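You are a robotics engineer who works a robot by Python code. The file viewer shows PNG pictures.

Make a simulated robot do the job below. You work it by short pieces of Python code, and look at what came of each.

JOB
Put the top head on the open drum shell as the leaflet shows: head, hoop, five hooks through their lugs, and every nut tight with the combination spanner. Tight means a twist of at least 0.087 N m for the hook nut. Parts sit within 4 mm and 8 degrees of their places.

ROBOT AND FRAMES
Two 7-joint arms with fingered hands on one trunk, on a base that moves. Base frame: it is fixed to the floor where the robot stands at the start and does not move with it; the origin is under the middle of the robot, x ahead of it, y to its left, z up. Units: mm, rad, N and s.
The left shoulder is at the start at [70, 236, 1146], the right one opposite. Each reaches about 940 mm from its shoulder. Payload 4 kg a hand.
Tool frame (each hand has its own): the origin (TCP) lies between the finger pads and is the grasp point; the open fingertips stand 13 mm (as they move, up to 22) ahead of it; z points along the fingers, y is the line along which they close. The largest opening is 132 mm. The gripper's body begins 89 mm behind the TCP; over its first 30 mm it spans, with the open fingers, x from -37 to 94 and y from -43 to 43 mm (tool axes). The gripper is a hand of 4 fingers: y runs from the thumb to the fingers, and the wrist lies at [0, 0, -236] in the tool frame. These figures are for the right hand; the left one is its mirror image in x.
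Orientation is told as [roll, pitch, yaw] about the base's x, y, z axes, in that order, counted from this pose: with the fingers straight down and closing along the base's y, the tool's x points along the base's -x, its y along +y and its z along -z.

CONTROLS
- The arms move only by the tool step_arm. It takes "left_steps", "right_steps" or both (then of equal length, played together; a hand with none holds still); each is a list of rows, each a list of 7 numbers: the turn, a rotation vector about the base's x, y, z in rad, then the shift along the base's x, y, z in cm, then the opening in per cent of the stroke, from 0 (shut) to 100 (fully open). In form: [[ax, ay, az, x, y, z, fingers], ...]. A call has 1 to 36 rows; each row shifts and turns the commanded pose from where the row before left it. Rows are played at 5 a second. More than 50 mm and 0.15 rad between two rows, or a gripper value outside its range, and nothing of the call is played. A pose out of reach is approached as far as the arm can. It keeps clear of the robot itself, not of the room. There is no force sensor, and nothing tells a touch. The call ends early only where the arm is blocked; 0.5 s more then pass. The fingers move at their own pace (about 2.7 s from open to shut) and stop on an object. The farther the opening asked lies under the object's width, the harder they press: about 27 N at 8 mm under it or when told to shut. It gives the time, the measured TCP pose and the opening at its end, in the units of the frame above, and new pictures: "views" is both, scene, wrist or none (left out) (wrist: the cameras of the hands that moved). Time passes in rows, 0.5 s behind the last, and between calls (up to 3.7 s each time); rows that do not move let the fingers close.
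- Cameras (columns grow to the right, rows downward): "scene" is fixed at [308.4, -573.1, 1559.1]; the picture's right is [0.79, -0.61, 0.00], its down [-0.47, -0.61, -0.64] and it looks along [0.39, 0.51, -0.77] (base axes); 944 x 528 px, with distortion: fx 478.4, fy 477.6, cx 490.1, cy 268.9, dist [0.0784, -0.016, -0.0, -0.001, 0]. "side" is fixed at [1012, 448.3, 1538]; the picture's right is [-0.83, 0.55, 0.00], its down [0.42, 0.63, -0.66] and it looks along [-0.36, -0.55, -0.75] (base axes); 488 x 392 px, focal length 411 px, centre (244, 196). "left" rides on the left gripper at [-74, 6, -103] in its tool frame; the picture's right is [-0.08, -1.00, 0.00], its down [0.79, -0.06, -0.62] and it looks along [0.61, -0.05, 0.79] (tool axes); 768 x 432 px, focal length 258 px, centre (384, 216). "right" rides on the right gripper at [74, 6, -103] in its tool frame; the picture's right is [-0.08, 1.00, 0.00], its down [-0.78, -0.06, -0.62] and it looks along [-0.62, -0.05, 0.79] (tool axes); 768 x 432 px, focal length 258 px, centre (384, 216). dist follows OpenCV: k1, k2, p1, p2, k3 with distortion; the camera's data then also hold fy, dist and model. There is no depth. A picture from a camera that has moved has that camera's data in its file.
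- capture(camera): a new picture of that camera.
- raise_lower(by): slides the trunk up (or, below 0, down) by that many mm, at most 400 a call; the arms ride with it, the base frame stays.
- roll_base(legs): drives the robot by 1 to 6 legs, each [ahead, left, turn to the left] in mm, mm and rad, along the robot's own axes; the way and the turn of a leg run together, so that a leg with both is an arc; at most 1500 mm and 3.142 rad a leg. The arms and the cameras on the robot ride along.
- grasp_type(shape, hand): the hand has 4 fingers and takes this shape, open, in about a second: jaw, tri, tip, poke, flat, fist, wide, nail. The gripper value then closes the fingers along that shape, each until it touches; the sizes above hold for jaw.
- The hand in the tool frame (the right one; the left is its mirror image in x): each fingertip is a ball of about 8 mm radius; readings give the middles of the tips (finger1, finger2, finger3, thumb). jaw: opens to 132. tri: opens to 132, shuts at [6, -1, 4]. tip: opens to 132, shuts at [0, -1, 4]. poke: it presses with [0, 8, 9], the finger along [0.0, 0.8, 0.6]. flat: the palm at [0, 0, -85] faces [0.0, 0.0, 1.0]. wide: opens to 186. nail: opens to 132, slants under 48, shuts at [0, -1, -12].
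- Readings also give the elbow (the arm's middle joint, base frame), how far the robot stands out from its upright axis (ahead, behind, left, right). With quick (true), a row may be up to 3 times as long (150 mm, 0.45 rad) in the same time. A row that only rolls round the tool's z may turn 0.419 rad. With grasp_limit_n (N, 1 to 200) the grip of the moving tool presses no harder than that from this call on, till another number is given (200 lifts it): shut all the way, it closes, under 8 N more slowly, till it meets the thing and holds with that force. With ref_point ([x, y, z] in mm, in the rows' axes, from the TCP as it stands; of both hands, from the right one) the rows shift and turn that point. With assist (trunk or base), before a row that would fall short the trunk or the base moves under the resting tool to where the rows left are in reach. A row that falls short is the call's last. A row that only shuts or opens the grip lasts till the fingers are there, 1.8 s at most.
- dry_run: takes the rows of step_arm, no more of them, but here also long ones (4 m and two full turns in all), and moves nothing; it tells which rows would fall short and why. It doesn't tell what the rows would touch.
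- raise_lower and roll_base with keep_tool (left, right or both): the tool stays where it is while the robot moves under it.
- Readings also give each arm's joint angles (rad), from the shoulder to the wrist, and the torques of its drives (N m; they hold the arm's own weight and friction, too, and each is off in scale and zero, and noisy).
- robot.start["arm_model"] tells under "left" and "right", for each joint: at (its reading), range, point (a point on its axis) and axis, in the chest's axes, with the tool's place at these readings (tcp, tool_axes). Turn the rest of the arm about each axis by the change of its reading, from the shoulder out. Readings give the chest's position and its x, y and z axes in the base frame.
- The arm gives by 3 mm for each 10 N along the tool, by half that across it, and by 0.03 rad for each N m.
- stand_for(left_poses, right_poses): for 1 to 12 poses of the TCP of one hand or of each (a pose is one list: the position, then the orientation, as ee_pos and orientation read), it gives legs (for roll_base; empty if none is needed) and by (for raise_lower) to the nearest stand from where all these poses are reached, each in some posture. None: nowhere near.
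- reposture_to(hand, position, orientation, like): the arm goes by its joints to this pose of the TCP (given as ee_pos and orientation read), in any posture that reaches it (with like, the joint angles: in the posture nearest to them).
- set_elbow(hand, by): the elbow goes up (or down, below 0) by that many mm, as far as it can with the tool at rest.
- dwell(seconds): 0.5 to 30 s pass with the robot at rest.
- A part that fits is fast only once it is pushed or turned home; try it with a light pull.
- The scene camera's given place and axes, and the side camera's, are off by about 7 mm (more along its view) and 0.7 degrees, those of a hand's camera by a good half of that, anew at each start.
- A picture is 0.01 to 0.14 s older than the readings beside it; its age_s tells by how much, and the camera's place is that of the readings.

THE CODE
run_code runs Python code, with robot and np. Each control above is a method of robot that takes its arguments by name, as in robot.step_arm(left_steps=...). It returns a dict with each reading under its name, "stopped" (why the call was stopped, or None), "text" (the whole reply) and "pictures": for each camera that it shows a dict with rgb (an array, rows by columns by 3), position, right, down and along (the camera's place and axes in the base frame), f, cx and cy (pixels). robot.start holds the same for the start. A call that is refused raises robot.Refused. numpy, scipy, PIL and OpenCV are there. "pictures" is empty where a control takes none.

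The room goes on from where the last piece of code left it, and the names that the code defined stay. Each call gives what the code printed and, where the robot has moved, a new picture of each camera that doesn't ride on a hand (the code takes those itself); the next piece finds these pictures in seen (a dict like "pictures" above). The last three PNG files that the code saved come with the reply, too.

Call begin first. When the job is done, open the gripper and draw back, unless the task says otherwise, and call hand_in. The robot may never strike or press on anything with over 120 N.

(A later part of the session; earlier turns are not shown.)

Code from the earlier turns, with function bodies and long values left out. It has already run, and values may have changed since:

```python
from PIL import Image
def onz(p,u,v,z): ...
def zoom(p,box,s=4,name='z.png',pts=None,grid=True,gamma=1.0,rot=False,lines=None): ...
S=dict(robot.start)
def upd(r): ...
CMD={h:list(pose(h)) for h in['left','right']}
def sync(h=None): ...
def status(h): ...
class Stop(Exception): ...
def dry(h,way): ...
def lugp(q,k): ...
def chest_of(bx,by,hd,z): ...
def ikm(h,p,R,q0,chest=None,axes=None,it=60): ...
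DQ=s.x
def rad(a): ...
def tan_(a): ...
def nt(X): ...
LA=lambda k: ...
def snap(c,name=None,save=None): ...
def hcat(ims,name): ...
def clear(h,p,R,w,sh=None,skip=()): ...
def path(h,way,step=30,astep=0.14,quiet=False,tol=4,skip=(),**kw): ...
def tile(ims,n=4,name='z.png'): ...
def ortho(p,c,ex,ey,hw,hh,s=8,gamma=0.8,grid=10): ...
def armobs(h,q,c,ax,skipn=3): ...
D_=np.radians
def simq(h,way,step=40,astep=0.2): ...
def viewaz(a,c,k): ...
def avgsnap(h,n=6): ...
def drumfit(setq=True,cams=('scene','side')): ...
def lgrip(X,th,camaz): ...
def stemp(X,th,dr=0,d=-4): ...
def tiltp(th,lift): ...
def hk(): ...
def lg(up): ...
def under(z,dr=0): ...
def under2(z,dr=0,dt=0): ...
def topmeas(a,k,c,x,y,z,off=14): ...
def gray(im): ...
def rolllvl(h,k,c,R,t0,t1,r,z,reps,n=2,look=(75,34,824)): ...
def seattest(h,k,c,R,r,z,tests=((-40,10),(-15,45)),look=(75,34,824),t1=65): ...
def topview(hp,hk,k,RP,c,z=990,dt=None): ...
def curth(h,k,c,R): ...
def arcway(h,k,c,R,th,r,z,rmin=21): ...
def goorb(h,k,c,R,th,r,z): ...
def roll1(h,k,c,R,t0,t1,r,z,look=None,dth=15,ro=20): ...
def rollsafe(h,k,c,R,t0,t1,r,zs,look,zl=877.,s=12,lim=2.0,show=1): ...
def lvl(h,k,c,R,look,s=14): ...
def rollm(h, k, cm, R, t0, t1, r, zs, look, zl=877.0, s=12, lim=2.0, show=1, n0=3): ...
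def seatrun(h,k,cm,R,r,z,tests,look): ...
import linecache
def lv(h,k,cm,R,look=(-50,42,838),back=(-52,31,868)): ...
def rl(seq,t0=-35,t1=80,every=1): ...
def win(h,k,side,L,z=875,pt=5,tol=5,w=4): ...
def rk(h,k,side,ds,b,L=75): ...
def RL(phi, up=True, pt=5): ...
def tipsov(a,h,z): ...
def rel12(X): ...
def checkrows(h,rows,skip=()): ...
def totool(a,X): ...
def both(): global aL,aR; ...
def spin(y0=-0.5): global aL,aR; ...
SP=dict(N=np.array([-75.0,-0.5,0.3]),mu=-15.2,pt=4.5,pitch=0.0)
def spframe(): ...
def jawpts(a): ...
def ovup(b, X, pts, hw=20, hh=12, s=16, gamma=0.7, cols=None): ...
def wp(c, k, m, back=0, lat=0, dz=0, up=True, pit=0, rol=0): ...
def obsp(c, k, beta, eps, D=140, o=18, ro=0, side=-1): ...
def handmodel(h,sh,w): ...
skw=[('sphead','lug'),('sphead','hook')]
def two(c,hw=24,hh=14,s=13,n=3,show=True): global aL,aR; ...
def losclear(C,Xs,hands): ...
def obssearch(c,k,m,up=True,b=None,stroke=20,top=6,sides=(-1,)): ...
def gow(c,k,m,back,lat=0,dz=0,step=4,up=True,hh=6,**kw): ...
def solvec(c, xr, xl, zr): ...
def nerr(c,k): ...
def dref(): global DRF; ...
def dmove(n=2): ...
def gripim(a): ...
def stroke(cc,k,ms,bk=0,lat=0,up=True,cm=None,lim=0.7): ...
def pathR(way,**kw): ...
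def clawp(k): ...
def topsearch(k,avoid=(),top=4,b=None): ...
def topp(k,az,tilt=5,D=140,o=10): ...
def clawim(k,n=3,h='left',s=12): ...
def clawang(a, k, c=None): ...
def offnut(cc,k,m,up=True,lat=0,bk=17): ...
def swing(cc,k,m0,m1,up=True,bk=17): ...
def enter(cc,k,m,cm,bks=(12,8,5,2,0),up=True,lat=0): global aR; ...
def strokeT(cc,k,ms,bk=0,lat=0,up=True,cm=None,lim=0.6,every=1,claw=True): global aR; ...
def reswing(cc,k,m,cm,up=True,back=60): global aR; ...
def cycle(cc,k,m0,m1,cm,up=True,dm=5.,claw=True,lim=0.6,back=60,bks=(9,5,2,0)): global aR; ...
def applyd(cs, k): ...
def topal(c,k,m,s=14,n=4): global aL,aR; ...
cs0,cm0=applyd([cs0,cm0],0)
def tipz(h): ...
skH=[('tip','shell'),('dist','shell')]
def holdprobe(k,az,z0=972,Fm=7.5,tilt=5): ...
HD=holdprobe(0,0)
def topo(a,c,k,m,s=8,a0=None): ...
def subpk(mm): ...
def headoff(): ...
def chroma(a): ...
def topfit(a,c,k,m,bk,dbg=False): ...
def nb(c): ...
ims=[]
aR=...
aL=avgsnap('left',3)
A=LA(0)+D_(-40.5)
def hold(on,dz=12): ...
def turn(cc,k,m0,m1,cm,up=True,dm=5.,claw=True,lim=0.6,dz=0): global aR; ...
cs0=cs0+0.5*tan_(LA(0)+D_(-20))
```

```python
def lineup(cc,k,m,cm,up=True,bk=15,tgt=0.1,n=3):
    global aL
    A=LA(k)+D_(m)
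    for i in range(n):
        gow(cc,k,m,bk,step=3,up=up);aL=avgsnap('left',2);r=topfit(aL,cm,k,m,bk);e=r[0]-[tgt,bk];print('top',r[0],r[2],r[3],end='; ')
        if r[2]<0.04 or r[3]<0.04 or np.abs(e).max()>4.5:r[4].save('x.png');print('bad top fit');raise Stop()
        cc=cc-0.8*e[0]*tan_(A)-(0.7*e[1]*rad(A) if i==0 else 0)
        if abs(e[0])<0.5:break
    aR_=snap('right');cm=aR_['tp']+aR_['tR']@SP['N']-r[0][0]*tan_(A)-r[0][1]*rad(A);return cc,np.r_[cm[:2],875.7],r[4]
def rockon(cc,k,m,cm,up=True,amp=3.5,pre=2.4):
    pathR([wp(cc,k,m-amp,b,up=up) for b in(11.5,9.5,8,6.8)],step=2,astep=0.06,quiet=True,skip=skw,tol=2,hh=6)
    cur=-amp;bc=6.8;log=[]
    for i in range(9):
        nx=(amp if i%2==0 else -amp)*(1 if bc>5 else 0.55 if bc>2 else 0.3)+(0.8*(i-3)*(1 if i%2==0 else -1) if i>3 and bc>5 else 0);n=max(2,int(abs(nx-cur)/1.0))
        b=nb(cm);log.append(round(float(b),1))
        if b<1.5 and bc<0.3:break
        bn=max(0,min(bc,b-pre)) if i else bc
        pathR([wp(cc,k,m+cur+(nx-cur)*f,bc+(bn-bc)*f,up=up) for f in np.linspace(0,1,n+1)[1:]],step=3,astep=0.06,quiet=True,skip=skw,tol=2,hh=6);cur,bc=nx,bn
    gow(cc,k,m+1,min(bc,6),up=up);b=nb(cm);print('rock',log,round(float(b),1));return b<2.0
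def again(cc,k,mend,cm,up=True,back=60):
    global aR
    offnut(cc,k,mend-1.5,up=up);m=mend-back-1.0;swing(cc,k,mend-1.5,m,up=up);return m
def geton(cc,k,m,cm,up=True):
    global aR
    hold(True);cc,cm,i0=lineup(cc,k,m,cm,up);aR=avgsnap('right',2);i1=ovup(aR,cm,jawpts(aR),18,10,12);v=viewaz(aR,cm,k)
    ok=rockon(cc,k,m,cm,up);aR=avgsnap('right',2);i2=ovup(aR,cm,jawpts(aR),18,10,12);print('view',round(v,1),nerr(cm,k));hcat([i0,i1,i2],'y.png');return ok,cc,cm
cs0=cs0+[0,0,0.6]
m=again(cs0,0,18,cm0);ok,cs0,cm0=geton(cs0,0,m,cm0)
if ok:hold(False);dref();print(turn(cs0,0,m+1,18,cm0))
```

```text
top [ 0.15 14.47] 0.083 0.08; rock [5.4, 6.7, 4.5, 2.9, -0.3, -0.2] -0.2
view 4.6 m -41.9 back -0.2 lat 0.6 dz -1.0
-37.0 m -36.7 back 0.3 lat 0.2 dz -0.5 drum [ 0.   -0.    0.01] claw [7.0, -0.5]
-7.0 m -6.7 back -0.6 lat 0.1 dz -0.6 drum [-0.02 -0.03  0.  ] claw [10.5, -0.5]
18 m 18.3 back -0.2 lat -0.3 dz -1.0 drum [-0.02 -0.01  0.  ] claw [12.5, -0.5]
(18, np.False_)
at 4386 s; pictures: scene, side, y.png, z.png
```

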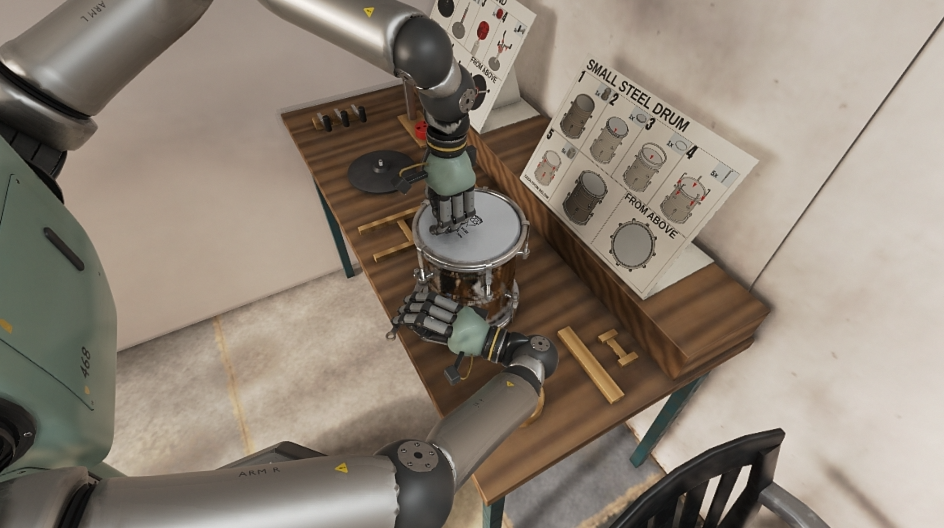

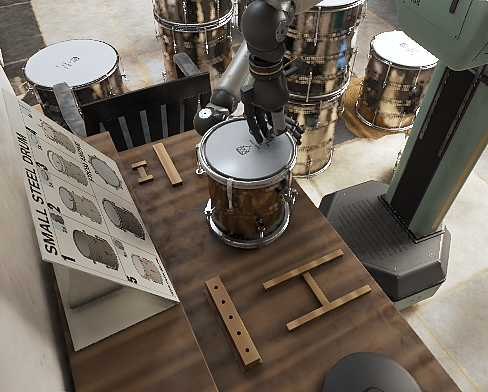

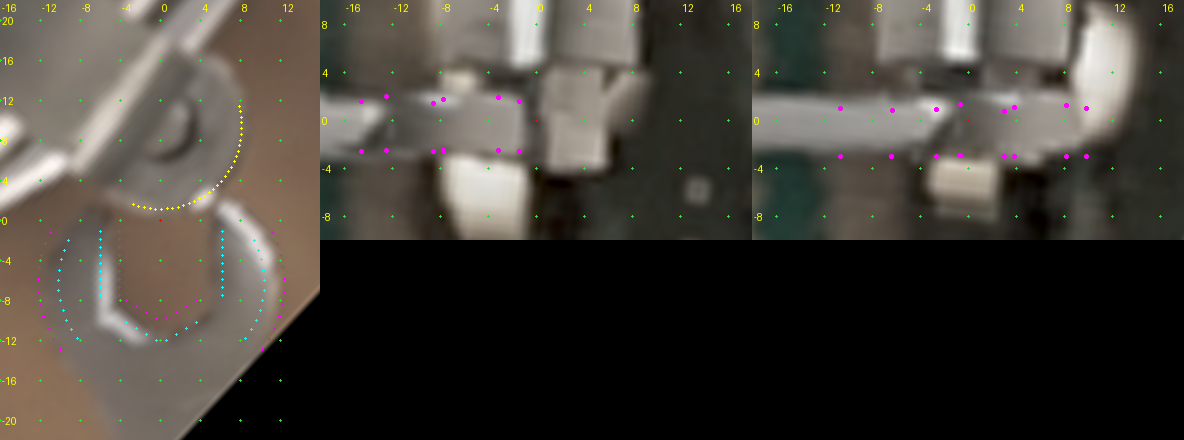

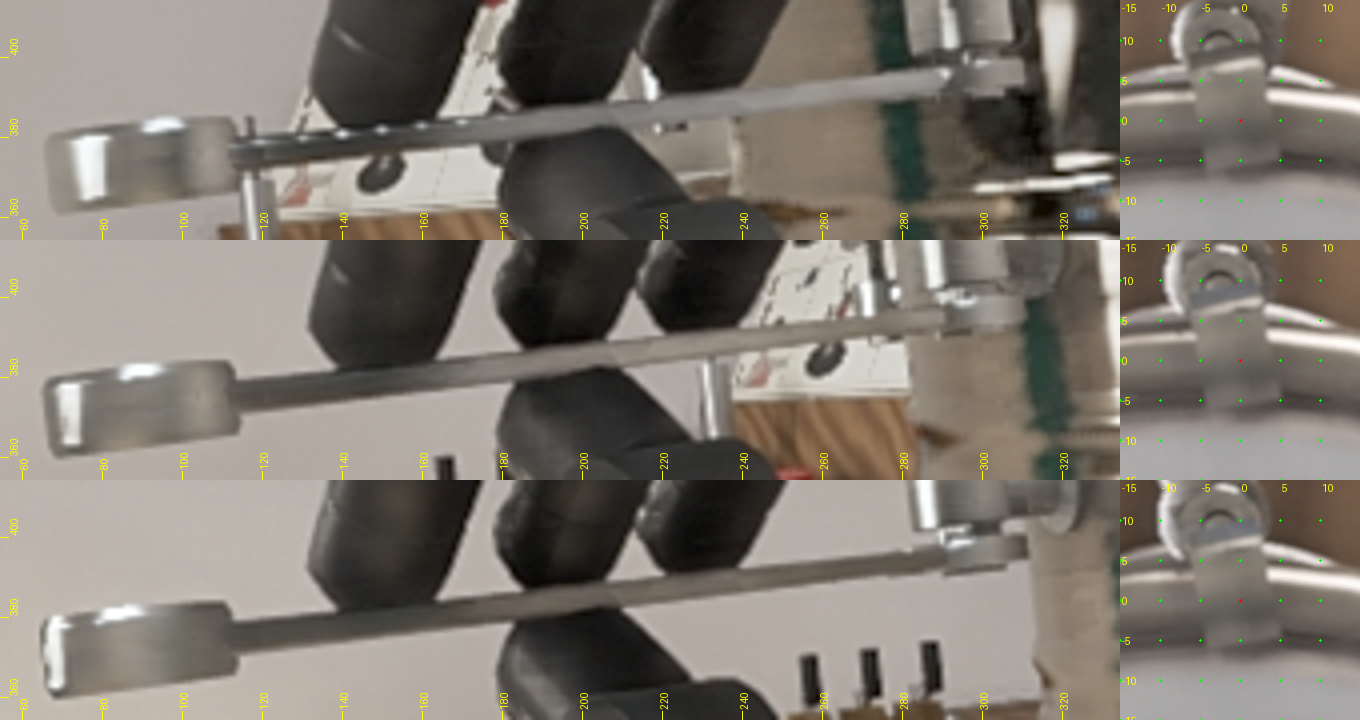

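```python
def strokes(cc,k,mend,cm,m1,n,up=True,back=60):
    for i in range(n):
        m=again(cc,k,mend,cm,up,back);ok,cc,cm=geton(cc,k,m,cm,up)
        if not ok:print('NOT ON');return cc,cm,m,'off'
        hold(False);dref();mend,stop=turn(cc,k,m+1,m1,cm,up)
        if stop:return cc,cm,mend,'tight'
    return cc,cm,mend,'on'
cs0,cm0,me,st=strokes(cs0,0,18,cm0,18,2);print(me,st)
```

```text
top [-4.34 17.85] 0.069 0.091; top [-3.98 16.47] 0.067 0.08; top [-4.24 17.94] 0.065 0.091; MSG ['stopped in row 7 (left hand): the arm was blocked; the commanded pose is now the measured one']
STOPPED stopped in row 7 (left hand): the arm was blocked; the commanded pose is now the measured one
right p=[471.6 -45.6 874.2] o=[ 1.647  0.012 -0.389] w=0.0 err=[-6.5 -7.7  0.7] aerr=[-0.003 -0.001  0.13 ] q=[ 1.13  0.6  -2.17  1.8   0.7   0.28  1.05]
Traceback (most recent call last):
  File "code613", line 18, in rockon
    pathR([wp(cc,k,m+cur+(nx-cur)*f,bc+(bn-bc)*f,up=up) for f in np.linspace(0,1,n+1)[1:]],step=3,astep=0.06,quiet=True,skip=skw,tol=2,hh=6);cur,bc=nx,bn
    ~~~~~^^^^^^^^^^^^^^^^^^^^^^^^^^^^^^^^^^^^^^^^^^^^^^^^^^^^^^^^^^^^^^^^^^^^^^^^^^^^^^^^^^^^^^^^^^^^^^^^^^^^^^^^^^^^^^^^^^^^^^^^^^^^^^^^^^^
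  File "code588", line 7, in pathR
    return path('right',way,**kw)
  File "code63", line 69, in path
    return play({h:rows},{h:e},quiet,**kw)
  File "code12", line 11, in play
    raise Stop()
Stop
at 4397 s; pictures: scene, side
```

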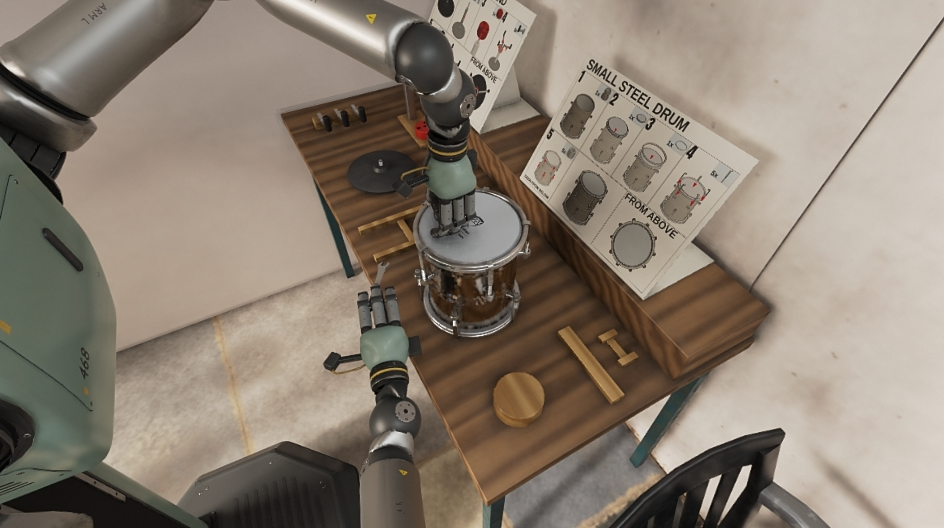

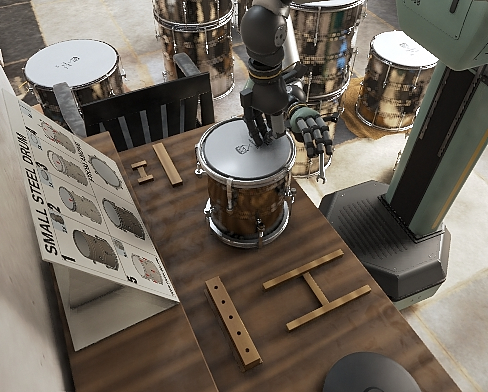

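```python
print(status('left'));print(status('right'));print(S['right_fingertips']);print(S['text'][:1500])
aL=avgsnap('left',3);aR=avgsnap('right',3);Image.fromarray(aL['rgb']).save('l.png');zoom(aR,(250,0,520,432),2.2,'r.png',gamma=0.7)
sc=avgsnap('scene',3);sd=avgsnap('side',3)
hcat([zoom(sc,(330,220,480,380),4.5,None),zoom(sd,(260,90,370,210),6,None)],'z.png');print(dmove(2))
```

```text
left p=[613.9 -64.6 978. ] o=[ 0.    -0.085  3.139] w=0.2 err=[ 2.1 -0.6  5.2] aerr=[-0.001 -0.002 -0.003] q=[ 2.1   0.26 -2.17  1.43 -1.22  0.65  1.32]
right p=[471.6 -45.6 874.2] o=[ 1.647  0.012 -0.389] w=0.0 err=[0. 0. 0.] aerr=[0. 0. 0.] q=[ 1.13  0.6  -2.17  1.8   0.7   0.28  1.05]
[[23.3, -3.1, 3.2], [0.0, 8.1, 7.3], [-23.7, -1.8, 3.3], [-0.1, 1.0, 0.4]]
time_s: 4396.8
left_ee_pos: [613.9, -64.6, 978.0]
left_orientation: [0.0, -0.085, 3.139]
left_grip_width: 0.2
left_shape: jaw
left_fingertips: [[-23.0, -0.2, 2.0], [0.6, 4.9, 6.0], [22.8, -1.3, 2.2], [1.1, -4.0, 1.1]]
left_joint angles: [2.1, 0.257, -2.169, 1.431, -1.218, 0.646, 1.318]
left_joint torques: [19.3, 1.71, 4.49, -5.29, -0.15, 0.16, -0.09]
left_elbow: [447.8, 158.4, 1350.1]
right_ee_pos: [471.6, -45.6, 874.2]
right_orientation: [1.647, 0.012, -0.389]
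right_grip_width: 0.0
right_shape: jaw
right_fingertips: [[23.3, -3.1, 3.2], [0.0, 8.1, 7.3], [-23.7, -1.8, 3.3], [-0.1, 1.0, 0.4]]
right_joint angles: [1.131, 0.6, -2.168, 1.805, 0.702, 0.284, 1.047]
right_joint torques: [14.4, 0.65, 8.04, 4.5, 1.7, 0.68, -0.22]
right_elbow: [267.6, -525.6, 1049.9]
right joints allow a turn about the tool's z of: [2.094, -4.189]
trunk travel left (down, up): [-672.0, 268.0]
robot x, y, heading: [20.3, -54.5, -0.205]
stands out: [656.0, 288.0, 380.0, 492.0]
chest position: [26.0, -58.7, 1192.5]
chest axes: [[0.979, -0.2036, -0.0034], [0.2036, 0.979, 0.0003], [0.0033, -0.001, 1.0]]
stopped in row 7 (left hand): the arm was blocked; the commanded pose is now the measured one
[ 0.62 -2.14  0.45]
at 4397 s; pictures: l.png, r.png, z.png
```

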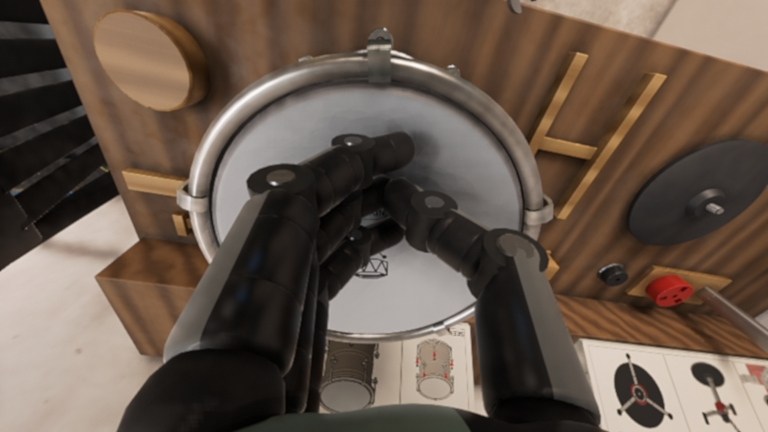

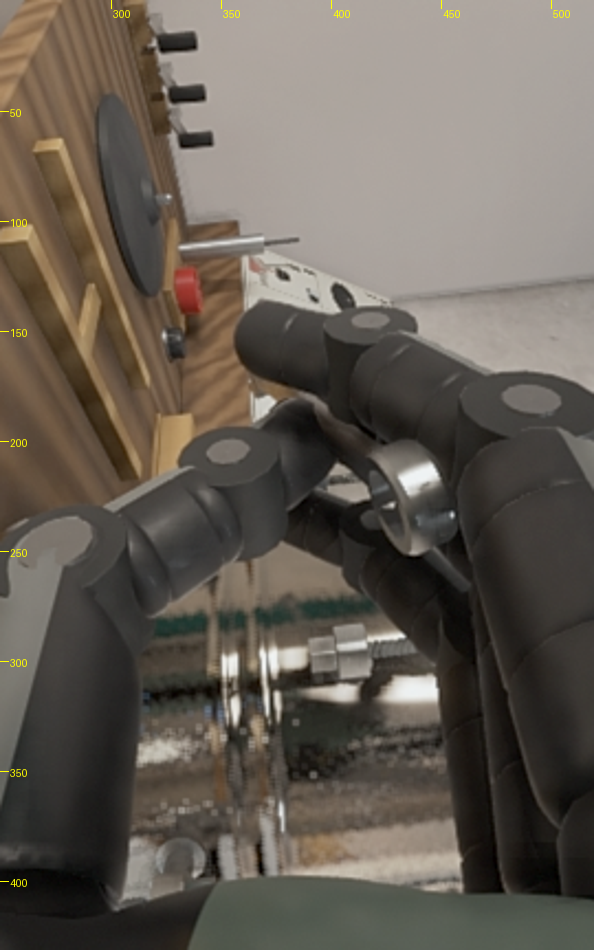

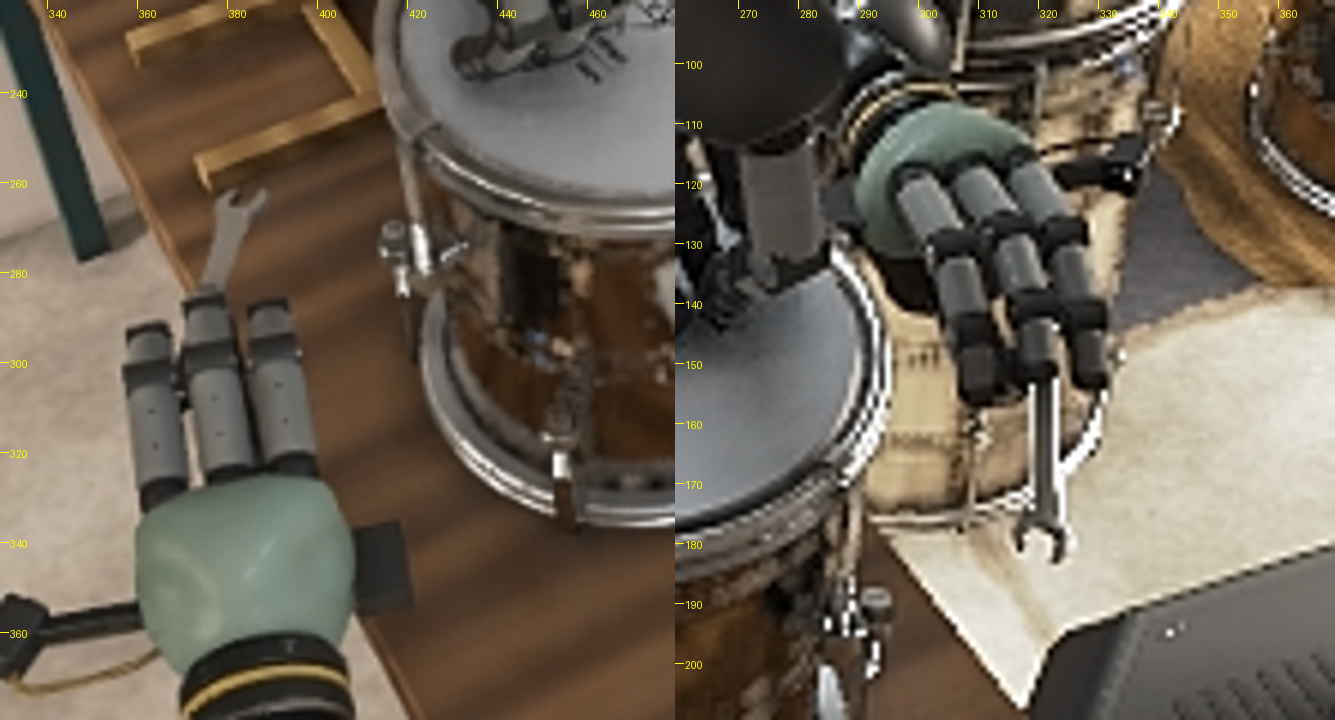

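```python
sync();applyd([],0);HOLD=False
pR_,RRc=CMD['right'];pL_,RLc=CMD['left']
wr=[(pR_+[-12,-20,15],RRc),(np.array([470,-200,915.]),RRc),(np.array([545,-300,930.]),RRc)];print(simq('right',wr))
pathR(wr,step=18,quiet=True,hh=6);aR=avgsnap('right',2);print(S['right_fingertips'])
path('left',[(pL_+[0,0,15],RLc),(pL_+[0,0,90],RLc)],step=20,quiet=True,skip=skH,tol=-1)
aR=avgsnap('right',3);zoom(aR,(330,140,520,330),3,'r.png',gamma=0.7);print(S['right_fingertips'],status('right'))
```

```text
((0.43, 3, 0), (41, 'chair', 13), array([ 1.16,  1.  , -1.88,  1.54,  0.55,  0.88,  1.36]))
[[23.3, -3.1, 3.2], [-0.8, 7.9, 7.2], [-22.9, 0.6, 3.5], [0.3, 0.0, 0.6]]
[[23.6, 1.1, 4.6], [-0.3, 7.2, 5.4], [-23.2, 2.0, 3.5], [-0.4, -3.6, 3.1]] right p=[ 545.7 -300.7  929.4] o=[ 1.651  0.013 -0.39 ] w=0.0 err=[ 0.7 -0.7 -0.6] aerr=[ 0.004 -0.001 -0.001] q=[ 1.22  0.98 -2.    1.54  0.65  0.86  1.41]
at 4403 s; pictures: scene, side, r.png
```

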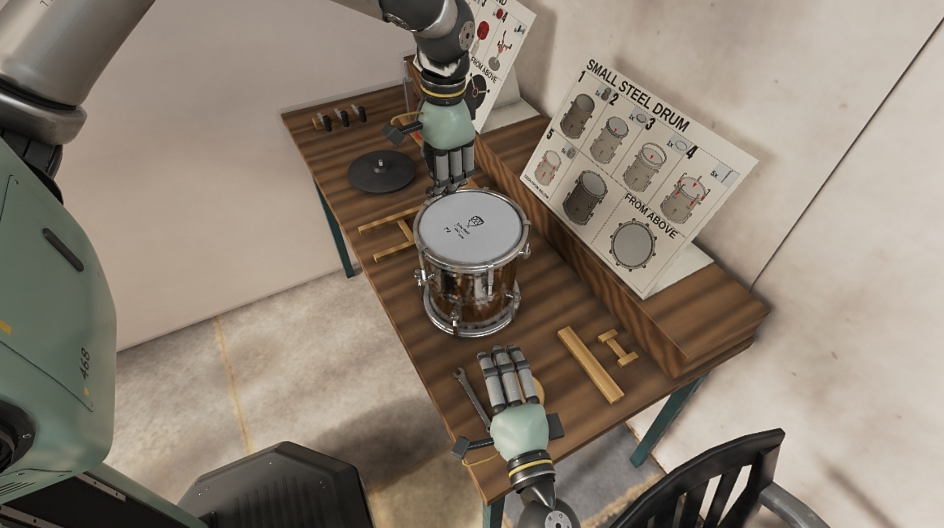

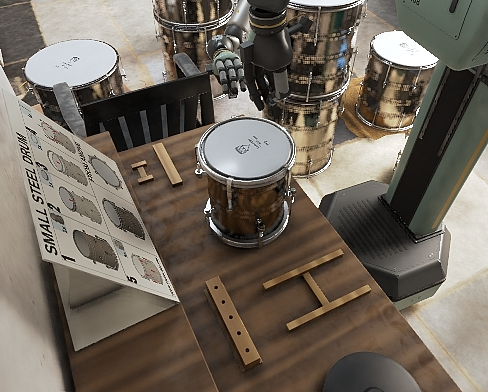

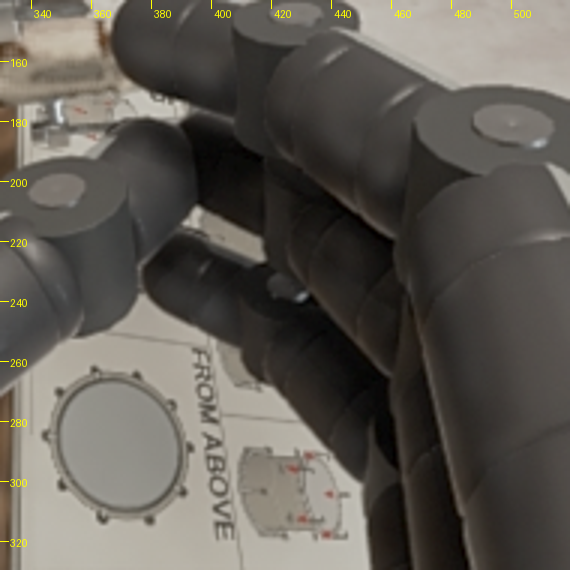

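```python
hits=[]
for n in range(352,500):
    s=''.join(linecache.getlines('code%d'%n))
    if 'nail' in s or 'toblock' in s or 'pickblock' in s:hits.append(n)
print(hits)
sc=avgsnap('scene',3);zoom(sc,(430,345,530,450),8,'z.png')
```

```text
[367, 371, 374, 387, 388, 392, 393, 414, 418, 426, 477, 478]
at 4406 s; pictures: z.png
```

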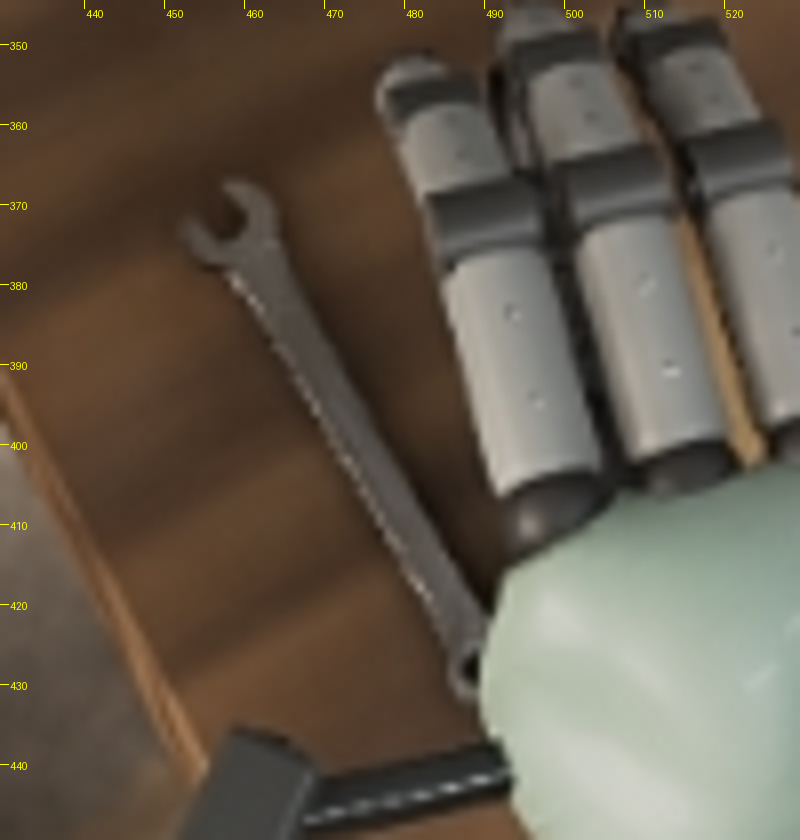

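```python
Hn=onz(sc,430+228/8,345+218/8,743);Rn=onz(sc,430+472/8,345+668/8,746);print(Hn,Rn,nt(Hn),nt(Rn),np.linalg.norm(Hn-Rn))
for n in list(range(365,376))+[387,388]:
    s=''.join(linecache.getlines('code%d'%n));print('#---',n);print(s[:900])
```

```text
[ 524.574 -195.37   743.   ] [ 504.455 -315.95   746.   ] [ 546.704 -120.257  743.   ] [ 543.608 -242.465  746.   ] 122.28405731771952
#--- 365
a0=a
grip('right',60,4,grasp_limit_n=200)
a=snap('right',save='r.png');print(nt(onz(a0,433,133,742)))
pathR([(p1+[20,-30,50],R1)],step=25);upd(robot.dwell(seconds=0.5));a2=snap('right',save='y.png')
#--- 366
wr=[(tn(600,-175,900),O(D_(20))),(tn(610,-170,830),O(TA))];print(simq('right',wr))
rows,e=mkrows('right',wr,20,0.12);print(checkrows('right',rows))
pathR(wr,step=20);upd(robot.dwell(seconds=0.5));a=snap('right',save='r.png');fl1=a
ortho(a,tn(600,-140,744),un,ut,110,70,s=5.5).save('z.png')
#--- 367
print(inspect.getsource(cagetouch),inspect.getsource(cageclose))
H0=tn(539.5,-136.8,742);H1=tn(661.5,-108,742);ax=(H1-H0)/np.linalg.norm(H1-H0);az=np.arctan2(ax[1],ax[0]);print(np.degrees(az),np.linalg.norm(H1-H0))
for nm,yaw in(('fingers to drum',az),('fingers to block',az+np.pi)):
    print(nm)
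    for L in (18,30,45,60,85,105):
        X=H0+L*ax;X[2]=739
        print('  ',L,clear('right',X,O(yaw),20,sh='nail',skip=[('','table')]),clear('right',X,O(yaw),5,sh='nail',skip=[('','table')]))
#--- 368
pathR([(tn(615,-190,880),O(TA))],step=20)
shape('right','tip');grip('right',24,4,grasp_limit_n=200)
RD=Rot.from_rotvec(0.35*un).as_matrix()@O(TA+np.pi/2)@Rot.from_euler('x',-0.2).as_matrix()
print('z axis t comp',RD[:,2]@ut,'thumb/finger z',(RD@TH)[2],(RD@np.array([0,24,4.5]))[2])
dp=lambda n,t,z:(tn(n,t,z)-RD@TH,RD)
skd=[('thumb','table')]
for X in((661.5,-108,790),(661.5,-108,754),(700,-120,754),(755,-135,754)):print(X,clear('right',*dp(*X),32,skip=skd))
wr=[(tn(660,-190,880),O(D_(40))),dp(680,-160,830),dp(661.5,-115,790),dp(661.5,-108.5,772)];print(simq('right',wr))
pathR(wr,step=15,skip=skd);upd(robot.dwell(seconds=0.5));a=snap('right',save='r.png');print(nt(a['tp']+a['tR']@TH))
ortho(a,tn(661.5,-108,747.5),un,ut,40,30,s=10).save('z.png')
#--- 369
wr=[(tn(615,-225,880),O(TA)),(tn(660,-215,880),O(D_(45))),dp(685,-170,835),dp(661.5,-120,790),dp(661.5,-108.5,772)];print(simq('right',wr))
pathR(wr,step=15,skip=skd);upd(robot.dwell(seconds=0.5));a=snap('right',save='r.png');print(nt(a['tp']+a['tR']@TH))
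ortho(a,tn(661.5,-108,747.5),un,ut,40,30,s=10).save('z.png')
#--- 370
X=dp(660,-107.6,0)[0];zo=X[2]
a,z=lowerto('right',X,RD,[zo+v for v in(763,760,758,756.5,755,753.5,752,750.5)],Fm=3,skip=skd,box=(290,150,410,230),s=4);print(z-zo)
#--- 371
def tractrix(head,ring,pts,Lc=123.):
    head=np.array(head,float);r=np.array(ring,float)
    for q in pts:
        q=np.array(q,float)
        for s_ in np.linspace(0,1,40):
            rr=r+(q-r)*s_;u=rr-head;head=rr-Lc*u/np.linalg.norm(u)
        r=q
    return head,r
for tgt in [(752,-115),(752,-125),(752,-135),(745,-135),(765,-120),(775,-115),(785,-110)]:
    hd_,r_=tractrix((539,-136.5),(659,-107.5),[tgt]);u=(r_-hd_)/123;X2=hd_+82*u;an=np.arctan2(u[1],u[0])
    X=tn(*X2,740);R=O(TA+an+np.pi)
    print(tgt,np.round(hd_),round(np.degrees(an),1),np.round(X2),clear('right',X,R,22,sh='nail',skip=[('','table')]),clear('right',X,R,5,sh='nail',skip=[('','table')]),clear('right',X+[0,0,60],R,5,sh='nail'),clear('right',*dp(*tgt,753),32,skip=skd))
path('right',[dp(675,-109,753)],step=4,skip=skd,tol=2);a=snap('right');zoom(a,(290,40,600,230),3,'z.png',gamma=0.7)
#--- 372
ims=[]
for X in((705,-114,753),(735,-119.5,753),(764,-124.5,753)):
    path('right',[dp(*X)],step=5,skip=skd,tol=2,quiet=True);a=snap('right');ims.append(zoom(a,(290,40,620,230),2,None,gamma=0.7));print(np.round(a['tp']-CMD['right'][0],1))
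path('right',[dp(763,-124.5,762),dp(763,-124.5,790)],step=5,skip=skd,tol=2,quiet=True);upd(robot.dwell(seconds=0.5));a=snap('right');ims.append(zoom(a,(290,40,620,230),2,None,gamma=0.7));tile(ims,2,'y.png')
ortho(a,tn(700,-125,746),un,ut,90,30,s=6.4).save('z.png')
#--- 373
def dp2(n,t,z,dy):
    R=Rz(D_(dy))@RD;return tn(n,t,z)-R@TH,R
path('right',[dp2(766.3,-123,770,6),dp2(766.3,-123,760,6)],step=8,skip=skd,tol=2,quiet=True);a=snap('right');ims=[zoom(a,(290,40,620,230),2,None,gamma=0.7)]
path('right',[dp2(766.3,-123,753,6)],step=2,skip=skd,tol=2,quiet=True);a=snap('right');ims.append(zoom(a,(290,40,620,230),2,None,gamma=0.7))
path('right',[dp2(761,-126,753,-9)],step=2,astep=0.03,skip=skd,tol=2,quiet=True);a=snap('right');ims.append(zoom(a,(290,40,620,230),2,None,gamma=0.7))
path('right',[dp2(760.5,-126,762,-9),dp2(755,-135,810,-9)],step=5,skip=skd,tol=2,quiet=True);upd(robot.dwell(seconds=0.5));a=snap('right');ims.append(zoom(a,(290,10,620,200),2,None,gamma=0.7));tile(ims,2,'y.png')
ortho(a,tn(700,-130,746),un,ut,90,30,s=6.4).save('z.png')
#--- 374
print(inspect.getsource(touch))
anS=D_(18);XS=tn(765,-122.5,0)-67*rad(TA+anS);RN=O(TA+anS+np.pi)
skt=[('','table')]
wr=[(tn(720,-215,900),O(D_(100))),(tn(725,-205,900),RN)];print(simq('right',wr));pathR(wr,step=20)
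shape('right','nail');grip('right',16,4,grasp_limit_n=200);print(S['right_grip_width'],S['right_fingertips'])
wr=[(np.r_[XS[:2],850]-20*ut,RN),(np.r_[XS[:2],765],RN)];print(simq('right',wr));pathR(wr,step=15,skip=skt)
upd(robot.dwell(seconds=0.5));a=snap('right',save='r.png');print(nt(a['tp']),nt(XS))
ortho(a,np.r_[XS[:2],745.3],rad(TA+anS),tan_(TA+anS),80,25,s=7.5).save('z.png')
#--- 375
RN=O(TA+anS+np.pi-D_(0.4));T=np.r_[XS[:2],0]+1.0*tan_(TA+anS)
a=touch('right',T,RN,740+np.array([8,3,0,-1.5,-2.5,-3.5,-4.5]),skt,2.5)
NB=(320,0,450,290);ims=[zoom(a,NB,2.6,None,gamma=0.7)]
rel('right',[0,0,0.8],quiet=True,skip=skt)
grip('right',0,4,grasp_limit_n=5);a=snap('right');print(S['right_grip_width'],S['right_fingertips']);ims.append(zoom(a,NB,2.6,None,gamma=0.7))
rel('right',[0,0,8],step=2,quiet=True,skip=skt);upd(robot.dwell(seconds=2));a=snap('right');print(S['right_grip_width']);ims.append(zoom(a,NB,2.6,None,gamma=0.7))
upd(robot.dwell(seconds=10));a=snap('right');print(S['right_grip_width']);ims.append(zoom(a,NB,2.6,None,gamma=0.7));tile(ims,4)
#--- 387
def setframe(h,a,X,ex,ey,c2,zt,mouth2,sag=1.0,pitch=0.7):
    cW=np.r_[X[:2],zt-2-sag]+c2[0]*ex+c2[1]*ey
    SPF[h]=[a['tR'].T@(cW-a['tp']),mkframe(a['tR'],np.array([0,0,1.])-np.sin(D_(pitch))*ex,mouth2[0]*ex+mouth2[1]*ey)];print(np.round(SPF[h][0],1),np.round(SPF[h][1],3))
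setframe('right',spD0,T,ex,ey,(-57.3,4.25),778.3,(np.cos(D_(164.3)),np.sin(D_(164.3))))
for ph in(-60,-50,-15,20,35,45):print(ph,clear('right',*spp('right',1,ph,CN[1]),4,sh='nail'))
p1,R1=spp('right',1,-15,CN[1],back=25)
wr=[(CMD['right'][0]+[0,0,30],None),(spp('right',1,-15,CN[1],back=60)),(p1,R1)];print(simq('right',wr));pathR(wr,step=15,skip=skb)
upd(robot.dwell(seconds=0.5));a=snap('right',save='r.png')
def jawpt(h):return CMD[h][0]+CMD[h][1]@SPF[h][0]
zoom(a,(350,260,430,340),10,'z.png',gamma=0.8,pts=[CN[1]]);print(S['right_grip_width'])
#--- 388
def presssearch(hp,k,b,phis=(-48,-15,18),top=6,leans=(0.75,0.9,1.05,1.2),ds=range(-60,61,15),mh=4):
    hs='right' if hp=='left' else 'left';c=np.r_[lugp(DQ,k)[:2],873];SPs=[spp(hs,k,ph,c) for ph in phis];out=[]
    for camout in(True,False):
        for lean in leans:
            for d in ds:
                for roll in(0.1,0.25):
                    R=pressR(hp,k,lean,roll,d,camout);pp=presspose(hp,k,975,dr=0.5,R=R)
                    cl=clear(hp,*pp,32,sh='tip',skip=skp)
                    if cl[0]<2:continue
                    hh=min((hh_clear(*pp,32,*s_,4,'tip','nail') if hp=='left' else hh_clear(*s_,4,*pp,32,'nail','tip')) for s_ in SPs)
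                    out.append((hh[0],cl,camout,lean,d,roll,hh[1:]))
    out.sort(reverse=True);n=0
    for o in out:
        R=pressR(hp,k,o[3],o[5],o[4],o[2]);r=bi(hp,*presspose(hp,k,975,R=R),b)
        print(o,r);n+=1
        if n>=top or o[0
at 4406 s; pictures: none, as the robot has not moved
```

```python
drumfit(True);print([round(np.degrees(LA(k))%360,1) for k in range(5)])
def camp(h,X,k,beta,eps,D,o=8,ro=0,side=1):
    A=LA(k)+D_(beta);l=-(rad(A)*np.cos(D_(eps))+np.array([0,0,np.sin(D_(eps))]));C=X-D*l
    s=side*tan_(A);u=np.cross(l,s);u*=np.sign(u[2]);s=s*np.cos(D_(ro))+u*np.sin(D_(ro))
    z=l*np.cos(D_(o))-s*np.sin(D_(o));x=s*np.cos(D_(o))+l*np.sin(D_(o));sg=1 if h=='left' else -1;R=np.c_[sg*x,np.cross(z,sg*x),z]
    return C-R@np.array([-74*sg,6,-103.]),R
ch=chest_of(*S['robot x, y, heading'],S['chest position'][2])
for k in(0,1):
    X=np.r_[lugp(DQ,k)[:2],873.];out=[]
    for beta in range(-80,81,10):
        for D in(85,100,115,130):
            for side in(1,-1):
                p,R=camp('right',X,k,beta,-3,D,8,0,side);c=clear('right',p,R,0,sh='jaw')
                if c[0]>6:
                    q,mg,j=ikm('right',p,R,np.array(S['right_joint angles']),*ch,it=40)
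                    if mg>0.1 and armobs('right',q,*ch)[0]>10:out.append((D,beta,side,c[0],round(mg,2)))
    print(k,sorted(out)[:6])
```

```text
drum shift [ 4.8 -9.8] deg 12.1 cost 4.326 [array([ 5.7, -9.4, 22.1]), array([ 2.9, -9.9, 19.7])]
[np.float64(180.9), np.float64(252.9), np.float64(324.9), np.float64(36.9), np.float64(108.9)]
0 [(85, -30, 1, 12.4, np.float64(0.27)), (85, 30, -1, 12.3, np.float64(0.14)), (85, 80, -1, 26.5, np.float64(0.35)), (100, -30, 1, 19.7, np.float64(0.26)), (100, -20, 1, 15.7, np.float64(0.31)), (100, -10, 1, 9.2, np.float64(0.31))]
1 [(85, -80, 1, 21.1, np.float64(0.33)), (85, -70, 1, 21.1, np.float64(0.48)), (85, -60, 1, 21.1, np.float64(0.6)), (85, -50, 1, 21.1, np.float64(0.68)), (85, -40, 1, 19.8, np.float64(0.68)), (85, -30, 1, 12.4, np.float64(0.69))]
at 4409 s; pictures: none, as the robot has not moved
```

```python
def closeup(k,beta,D=85,eps=-1,z=872.,n=6,pre=45):
    X=np.r_[lugp(DQ,k)[:2],z];p,R=camp('right',X,k,beta,eps,D,8,0,1);p0,_=camp('right',X,k,beta,eps,D+pre,8,0,1)
    pathR([(p0,R),(p,R)],step=20,quiet=True);upd(robot.dwell(seconds=0.5));a=avgsnap('right',n);pathR([(p0,R)],step=20,quiet=True)
    return a,ovup(a,X+[0,0,7],[],13,15,22,gamma=0.8)
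a1,i1=closeup(1,-35);a0,i0=closeup(0,-35);hcat([i1,i0],'z.png');print(viewaz(a1,lugp(DQ,1),1),viewaz(a0,lugp(DQ,0),0),a1['position'][2],a0['position'][2])
```

```text
MSG ["right hand out of reach, approached as far as the arm can: row 10 (row 10: the arm would meet the robot's body; short by 10.0 mm and 0.07 rad)"]
STOPPED None
right p=[ 514.5 -119.4  864.6] o=[ 1.59  -0.004 -1.961] w=0.0 err=[-137.1  111.8   -1.1] aerr=[-0.001 -0.002 -1.191] q=[ 0.07 -0.1  -1.28  1.59  1.47 -0.03 -0.13]
Traceback (most recent call last):
  File "code620", line 3, in closeup
    pathR([(p0,R),(p,R)],step=20,quiet=True);upd(robot.dwell(seconds=0.5));a=avgsnap('right',n);pathR([(p0,R)],step=20,quiet=True)
    ~~~~~^^^^^^^^^^^^^^^^^^^^^^^^^^^^^^^^^^^
  File "code588", line 7, in pathR
    return path('right',way,**kw)
  File "code63", line 69, in path
    return play({h:rows},{h:e},quiet,**kw)
  File "code12", line 11, in play
    raise Stop()
Stop
at 4419 s; pictures: scene, side
```

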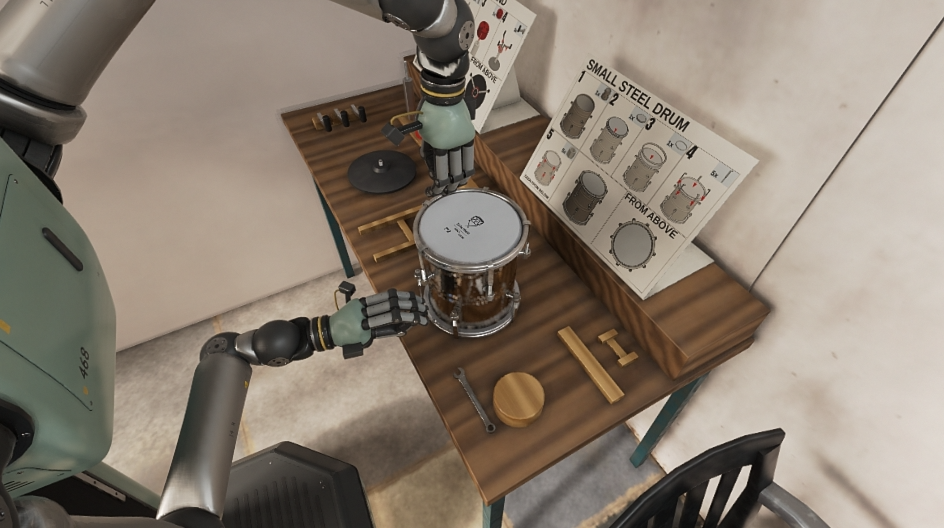

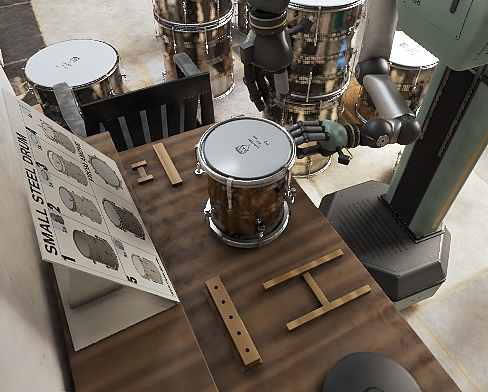

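```python
sync();X=np.r_[lugp(DQ,0)[:2],872.]
for beta,D in[(-30,90),(-25,92),(-20,97)]:
    p,R=camp('right',X,0,beta,-1,D,8,0,1);tx=dry('right',[(p,R)]);print(beta,tx[:60],clear('right',p,R,0))
    if tx.startswith('every'):break
pathR([(p,R)],step=15,quiet=True);upd(robot.dwell(seconds=0.5));a0=avgsnap('right',6);i0=ovup(a0,X+[0,0,7],[],13,15,22,gamma=0.8)
i1=ovup(a1,np.r_[lugp(DQ,1)[:2],879.],[],13,15,22,gamma=0.8)
hcat([i1,i0],'z.png');print(viewaz(a1,lugp(DQ,1),1),viewaz(a0,lugp(DQ,0),0),a1['position'][2],a0['position'][2])
```

```text
-30 every row is in reach
right fingertips at the last pose, as  (15.3, 'fintip', 'shell')
-32.066573419114206 -28.912421218973577 868.906875701186 869.9905964030563
at 4424 s; pictures: scene, side, z.png
```

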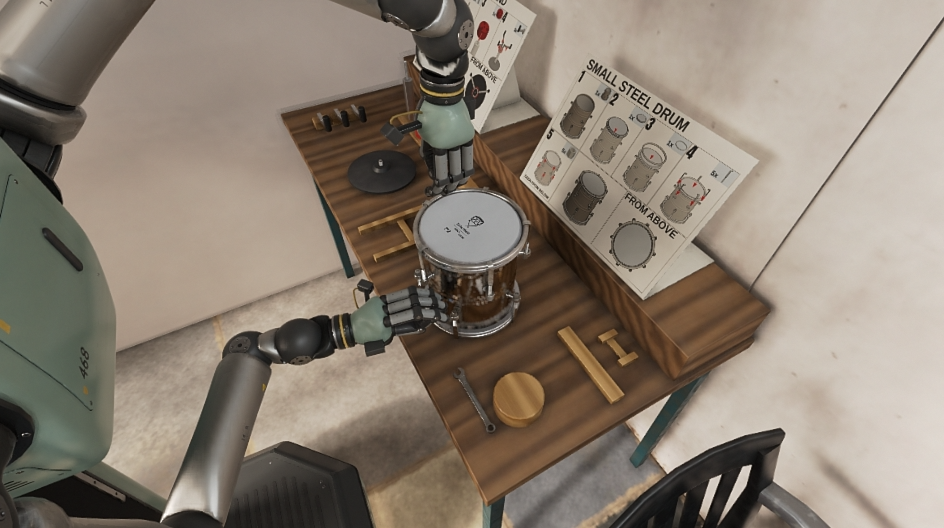

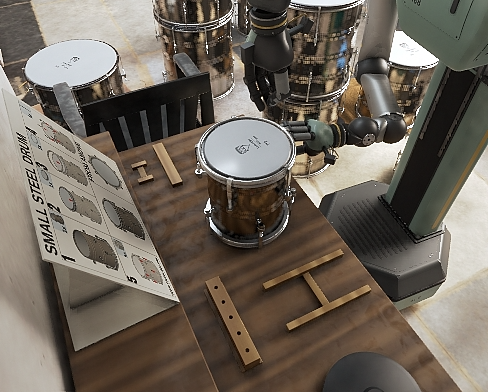

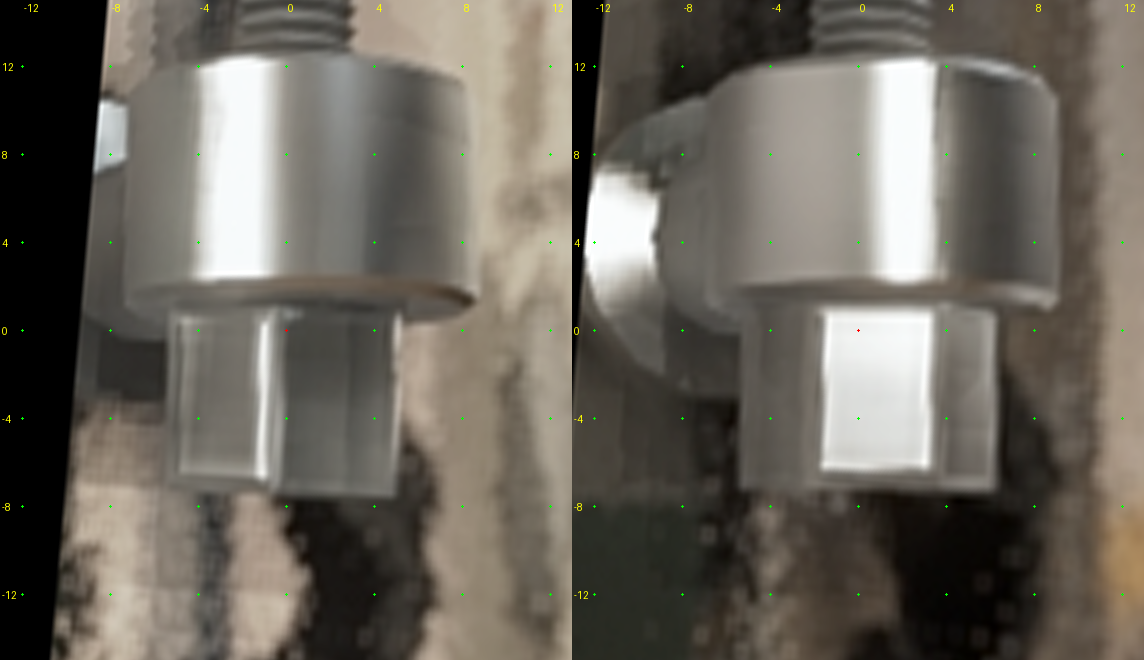

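```python
def vplane(a,k,z0,hh,dx=0.,s=14,hw=12):
    L=np.r_[lugp(DQ,k)[:2],z0];v=L-a['position'];v[2]=0;v/=np.linalg.norm(v);ex=np.cross(v,[0,0,1.])
    return ortho(a,L+dx*ex,ex,np.array([0,0,1.]),hw,hh,s=s,grid=2,gamma=0.8)
hcat([vplane(a1,1,903,33,s=13),vplane(a0,0,903,33,s=13),vplane(a1,1,950,33,s=13),vplane(a0,0,950,33,s=13)],'z.png')
```

```text
at 4424 s; pictures: z.png
```

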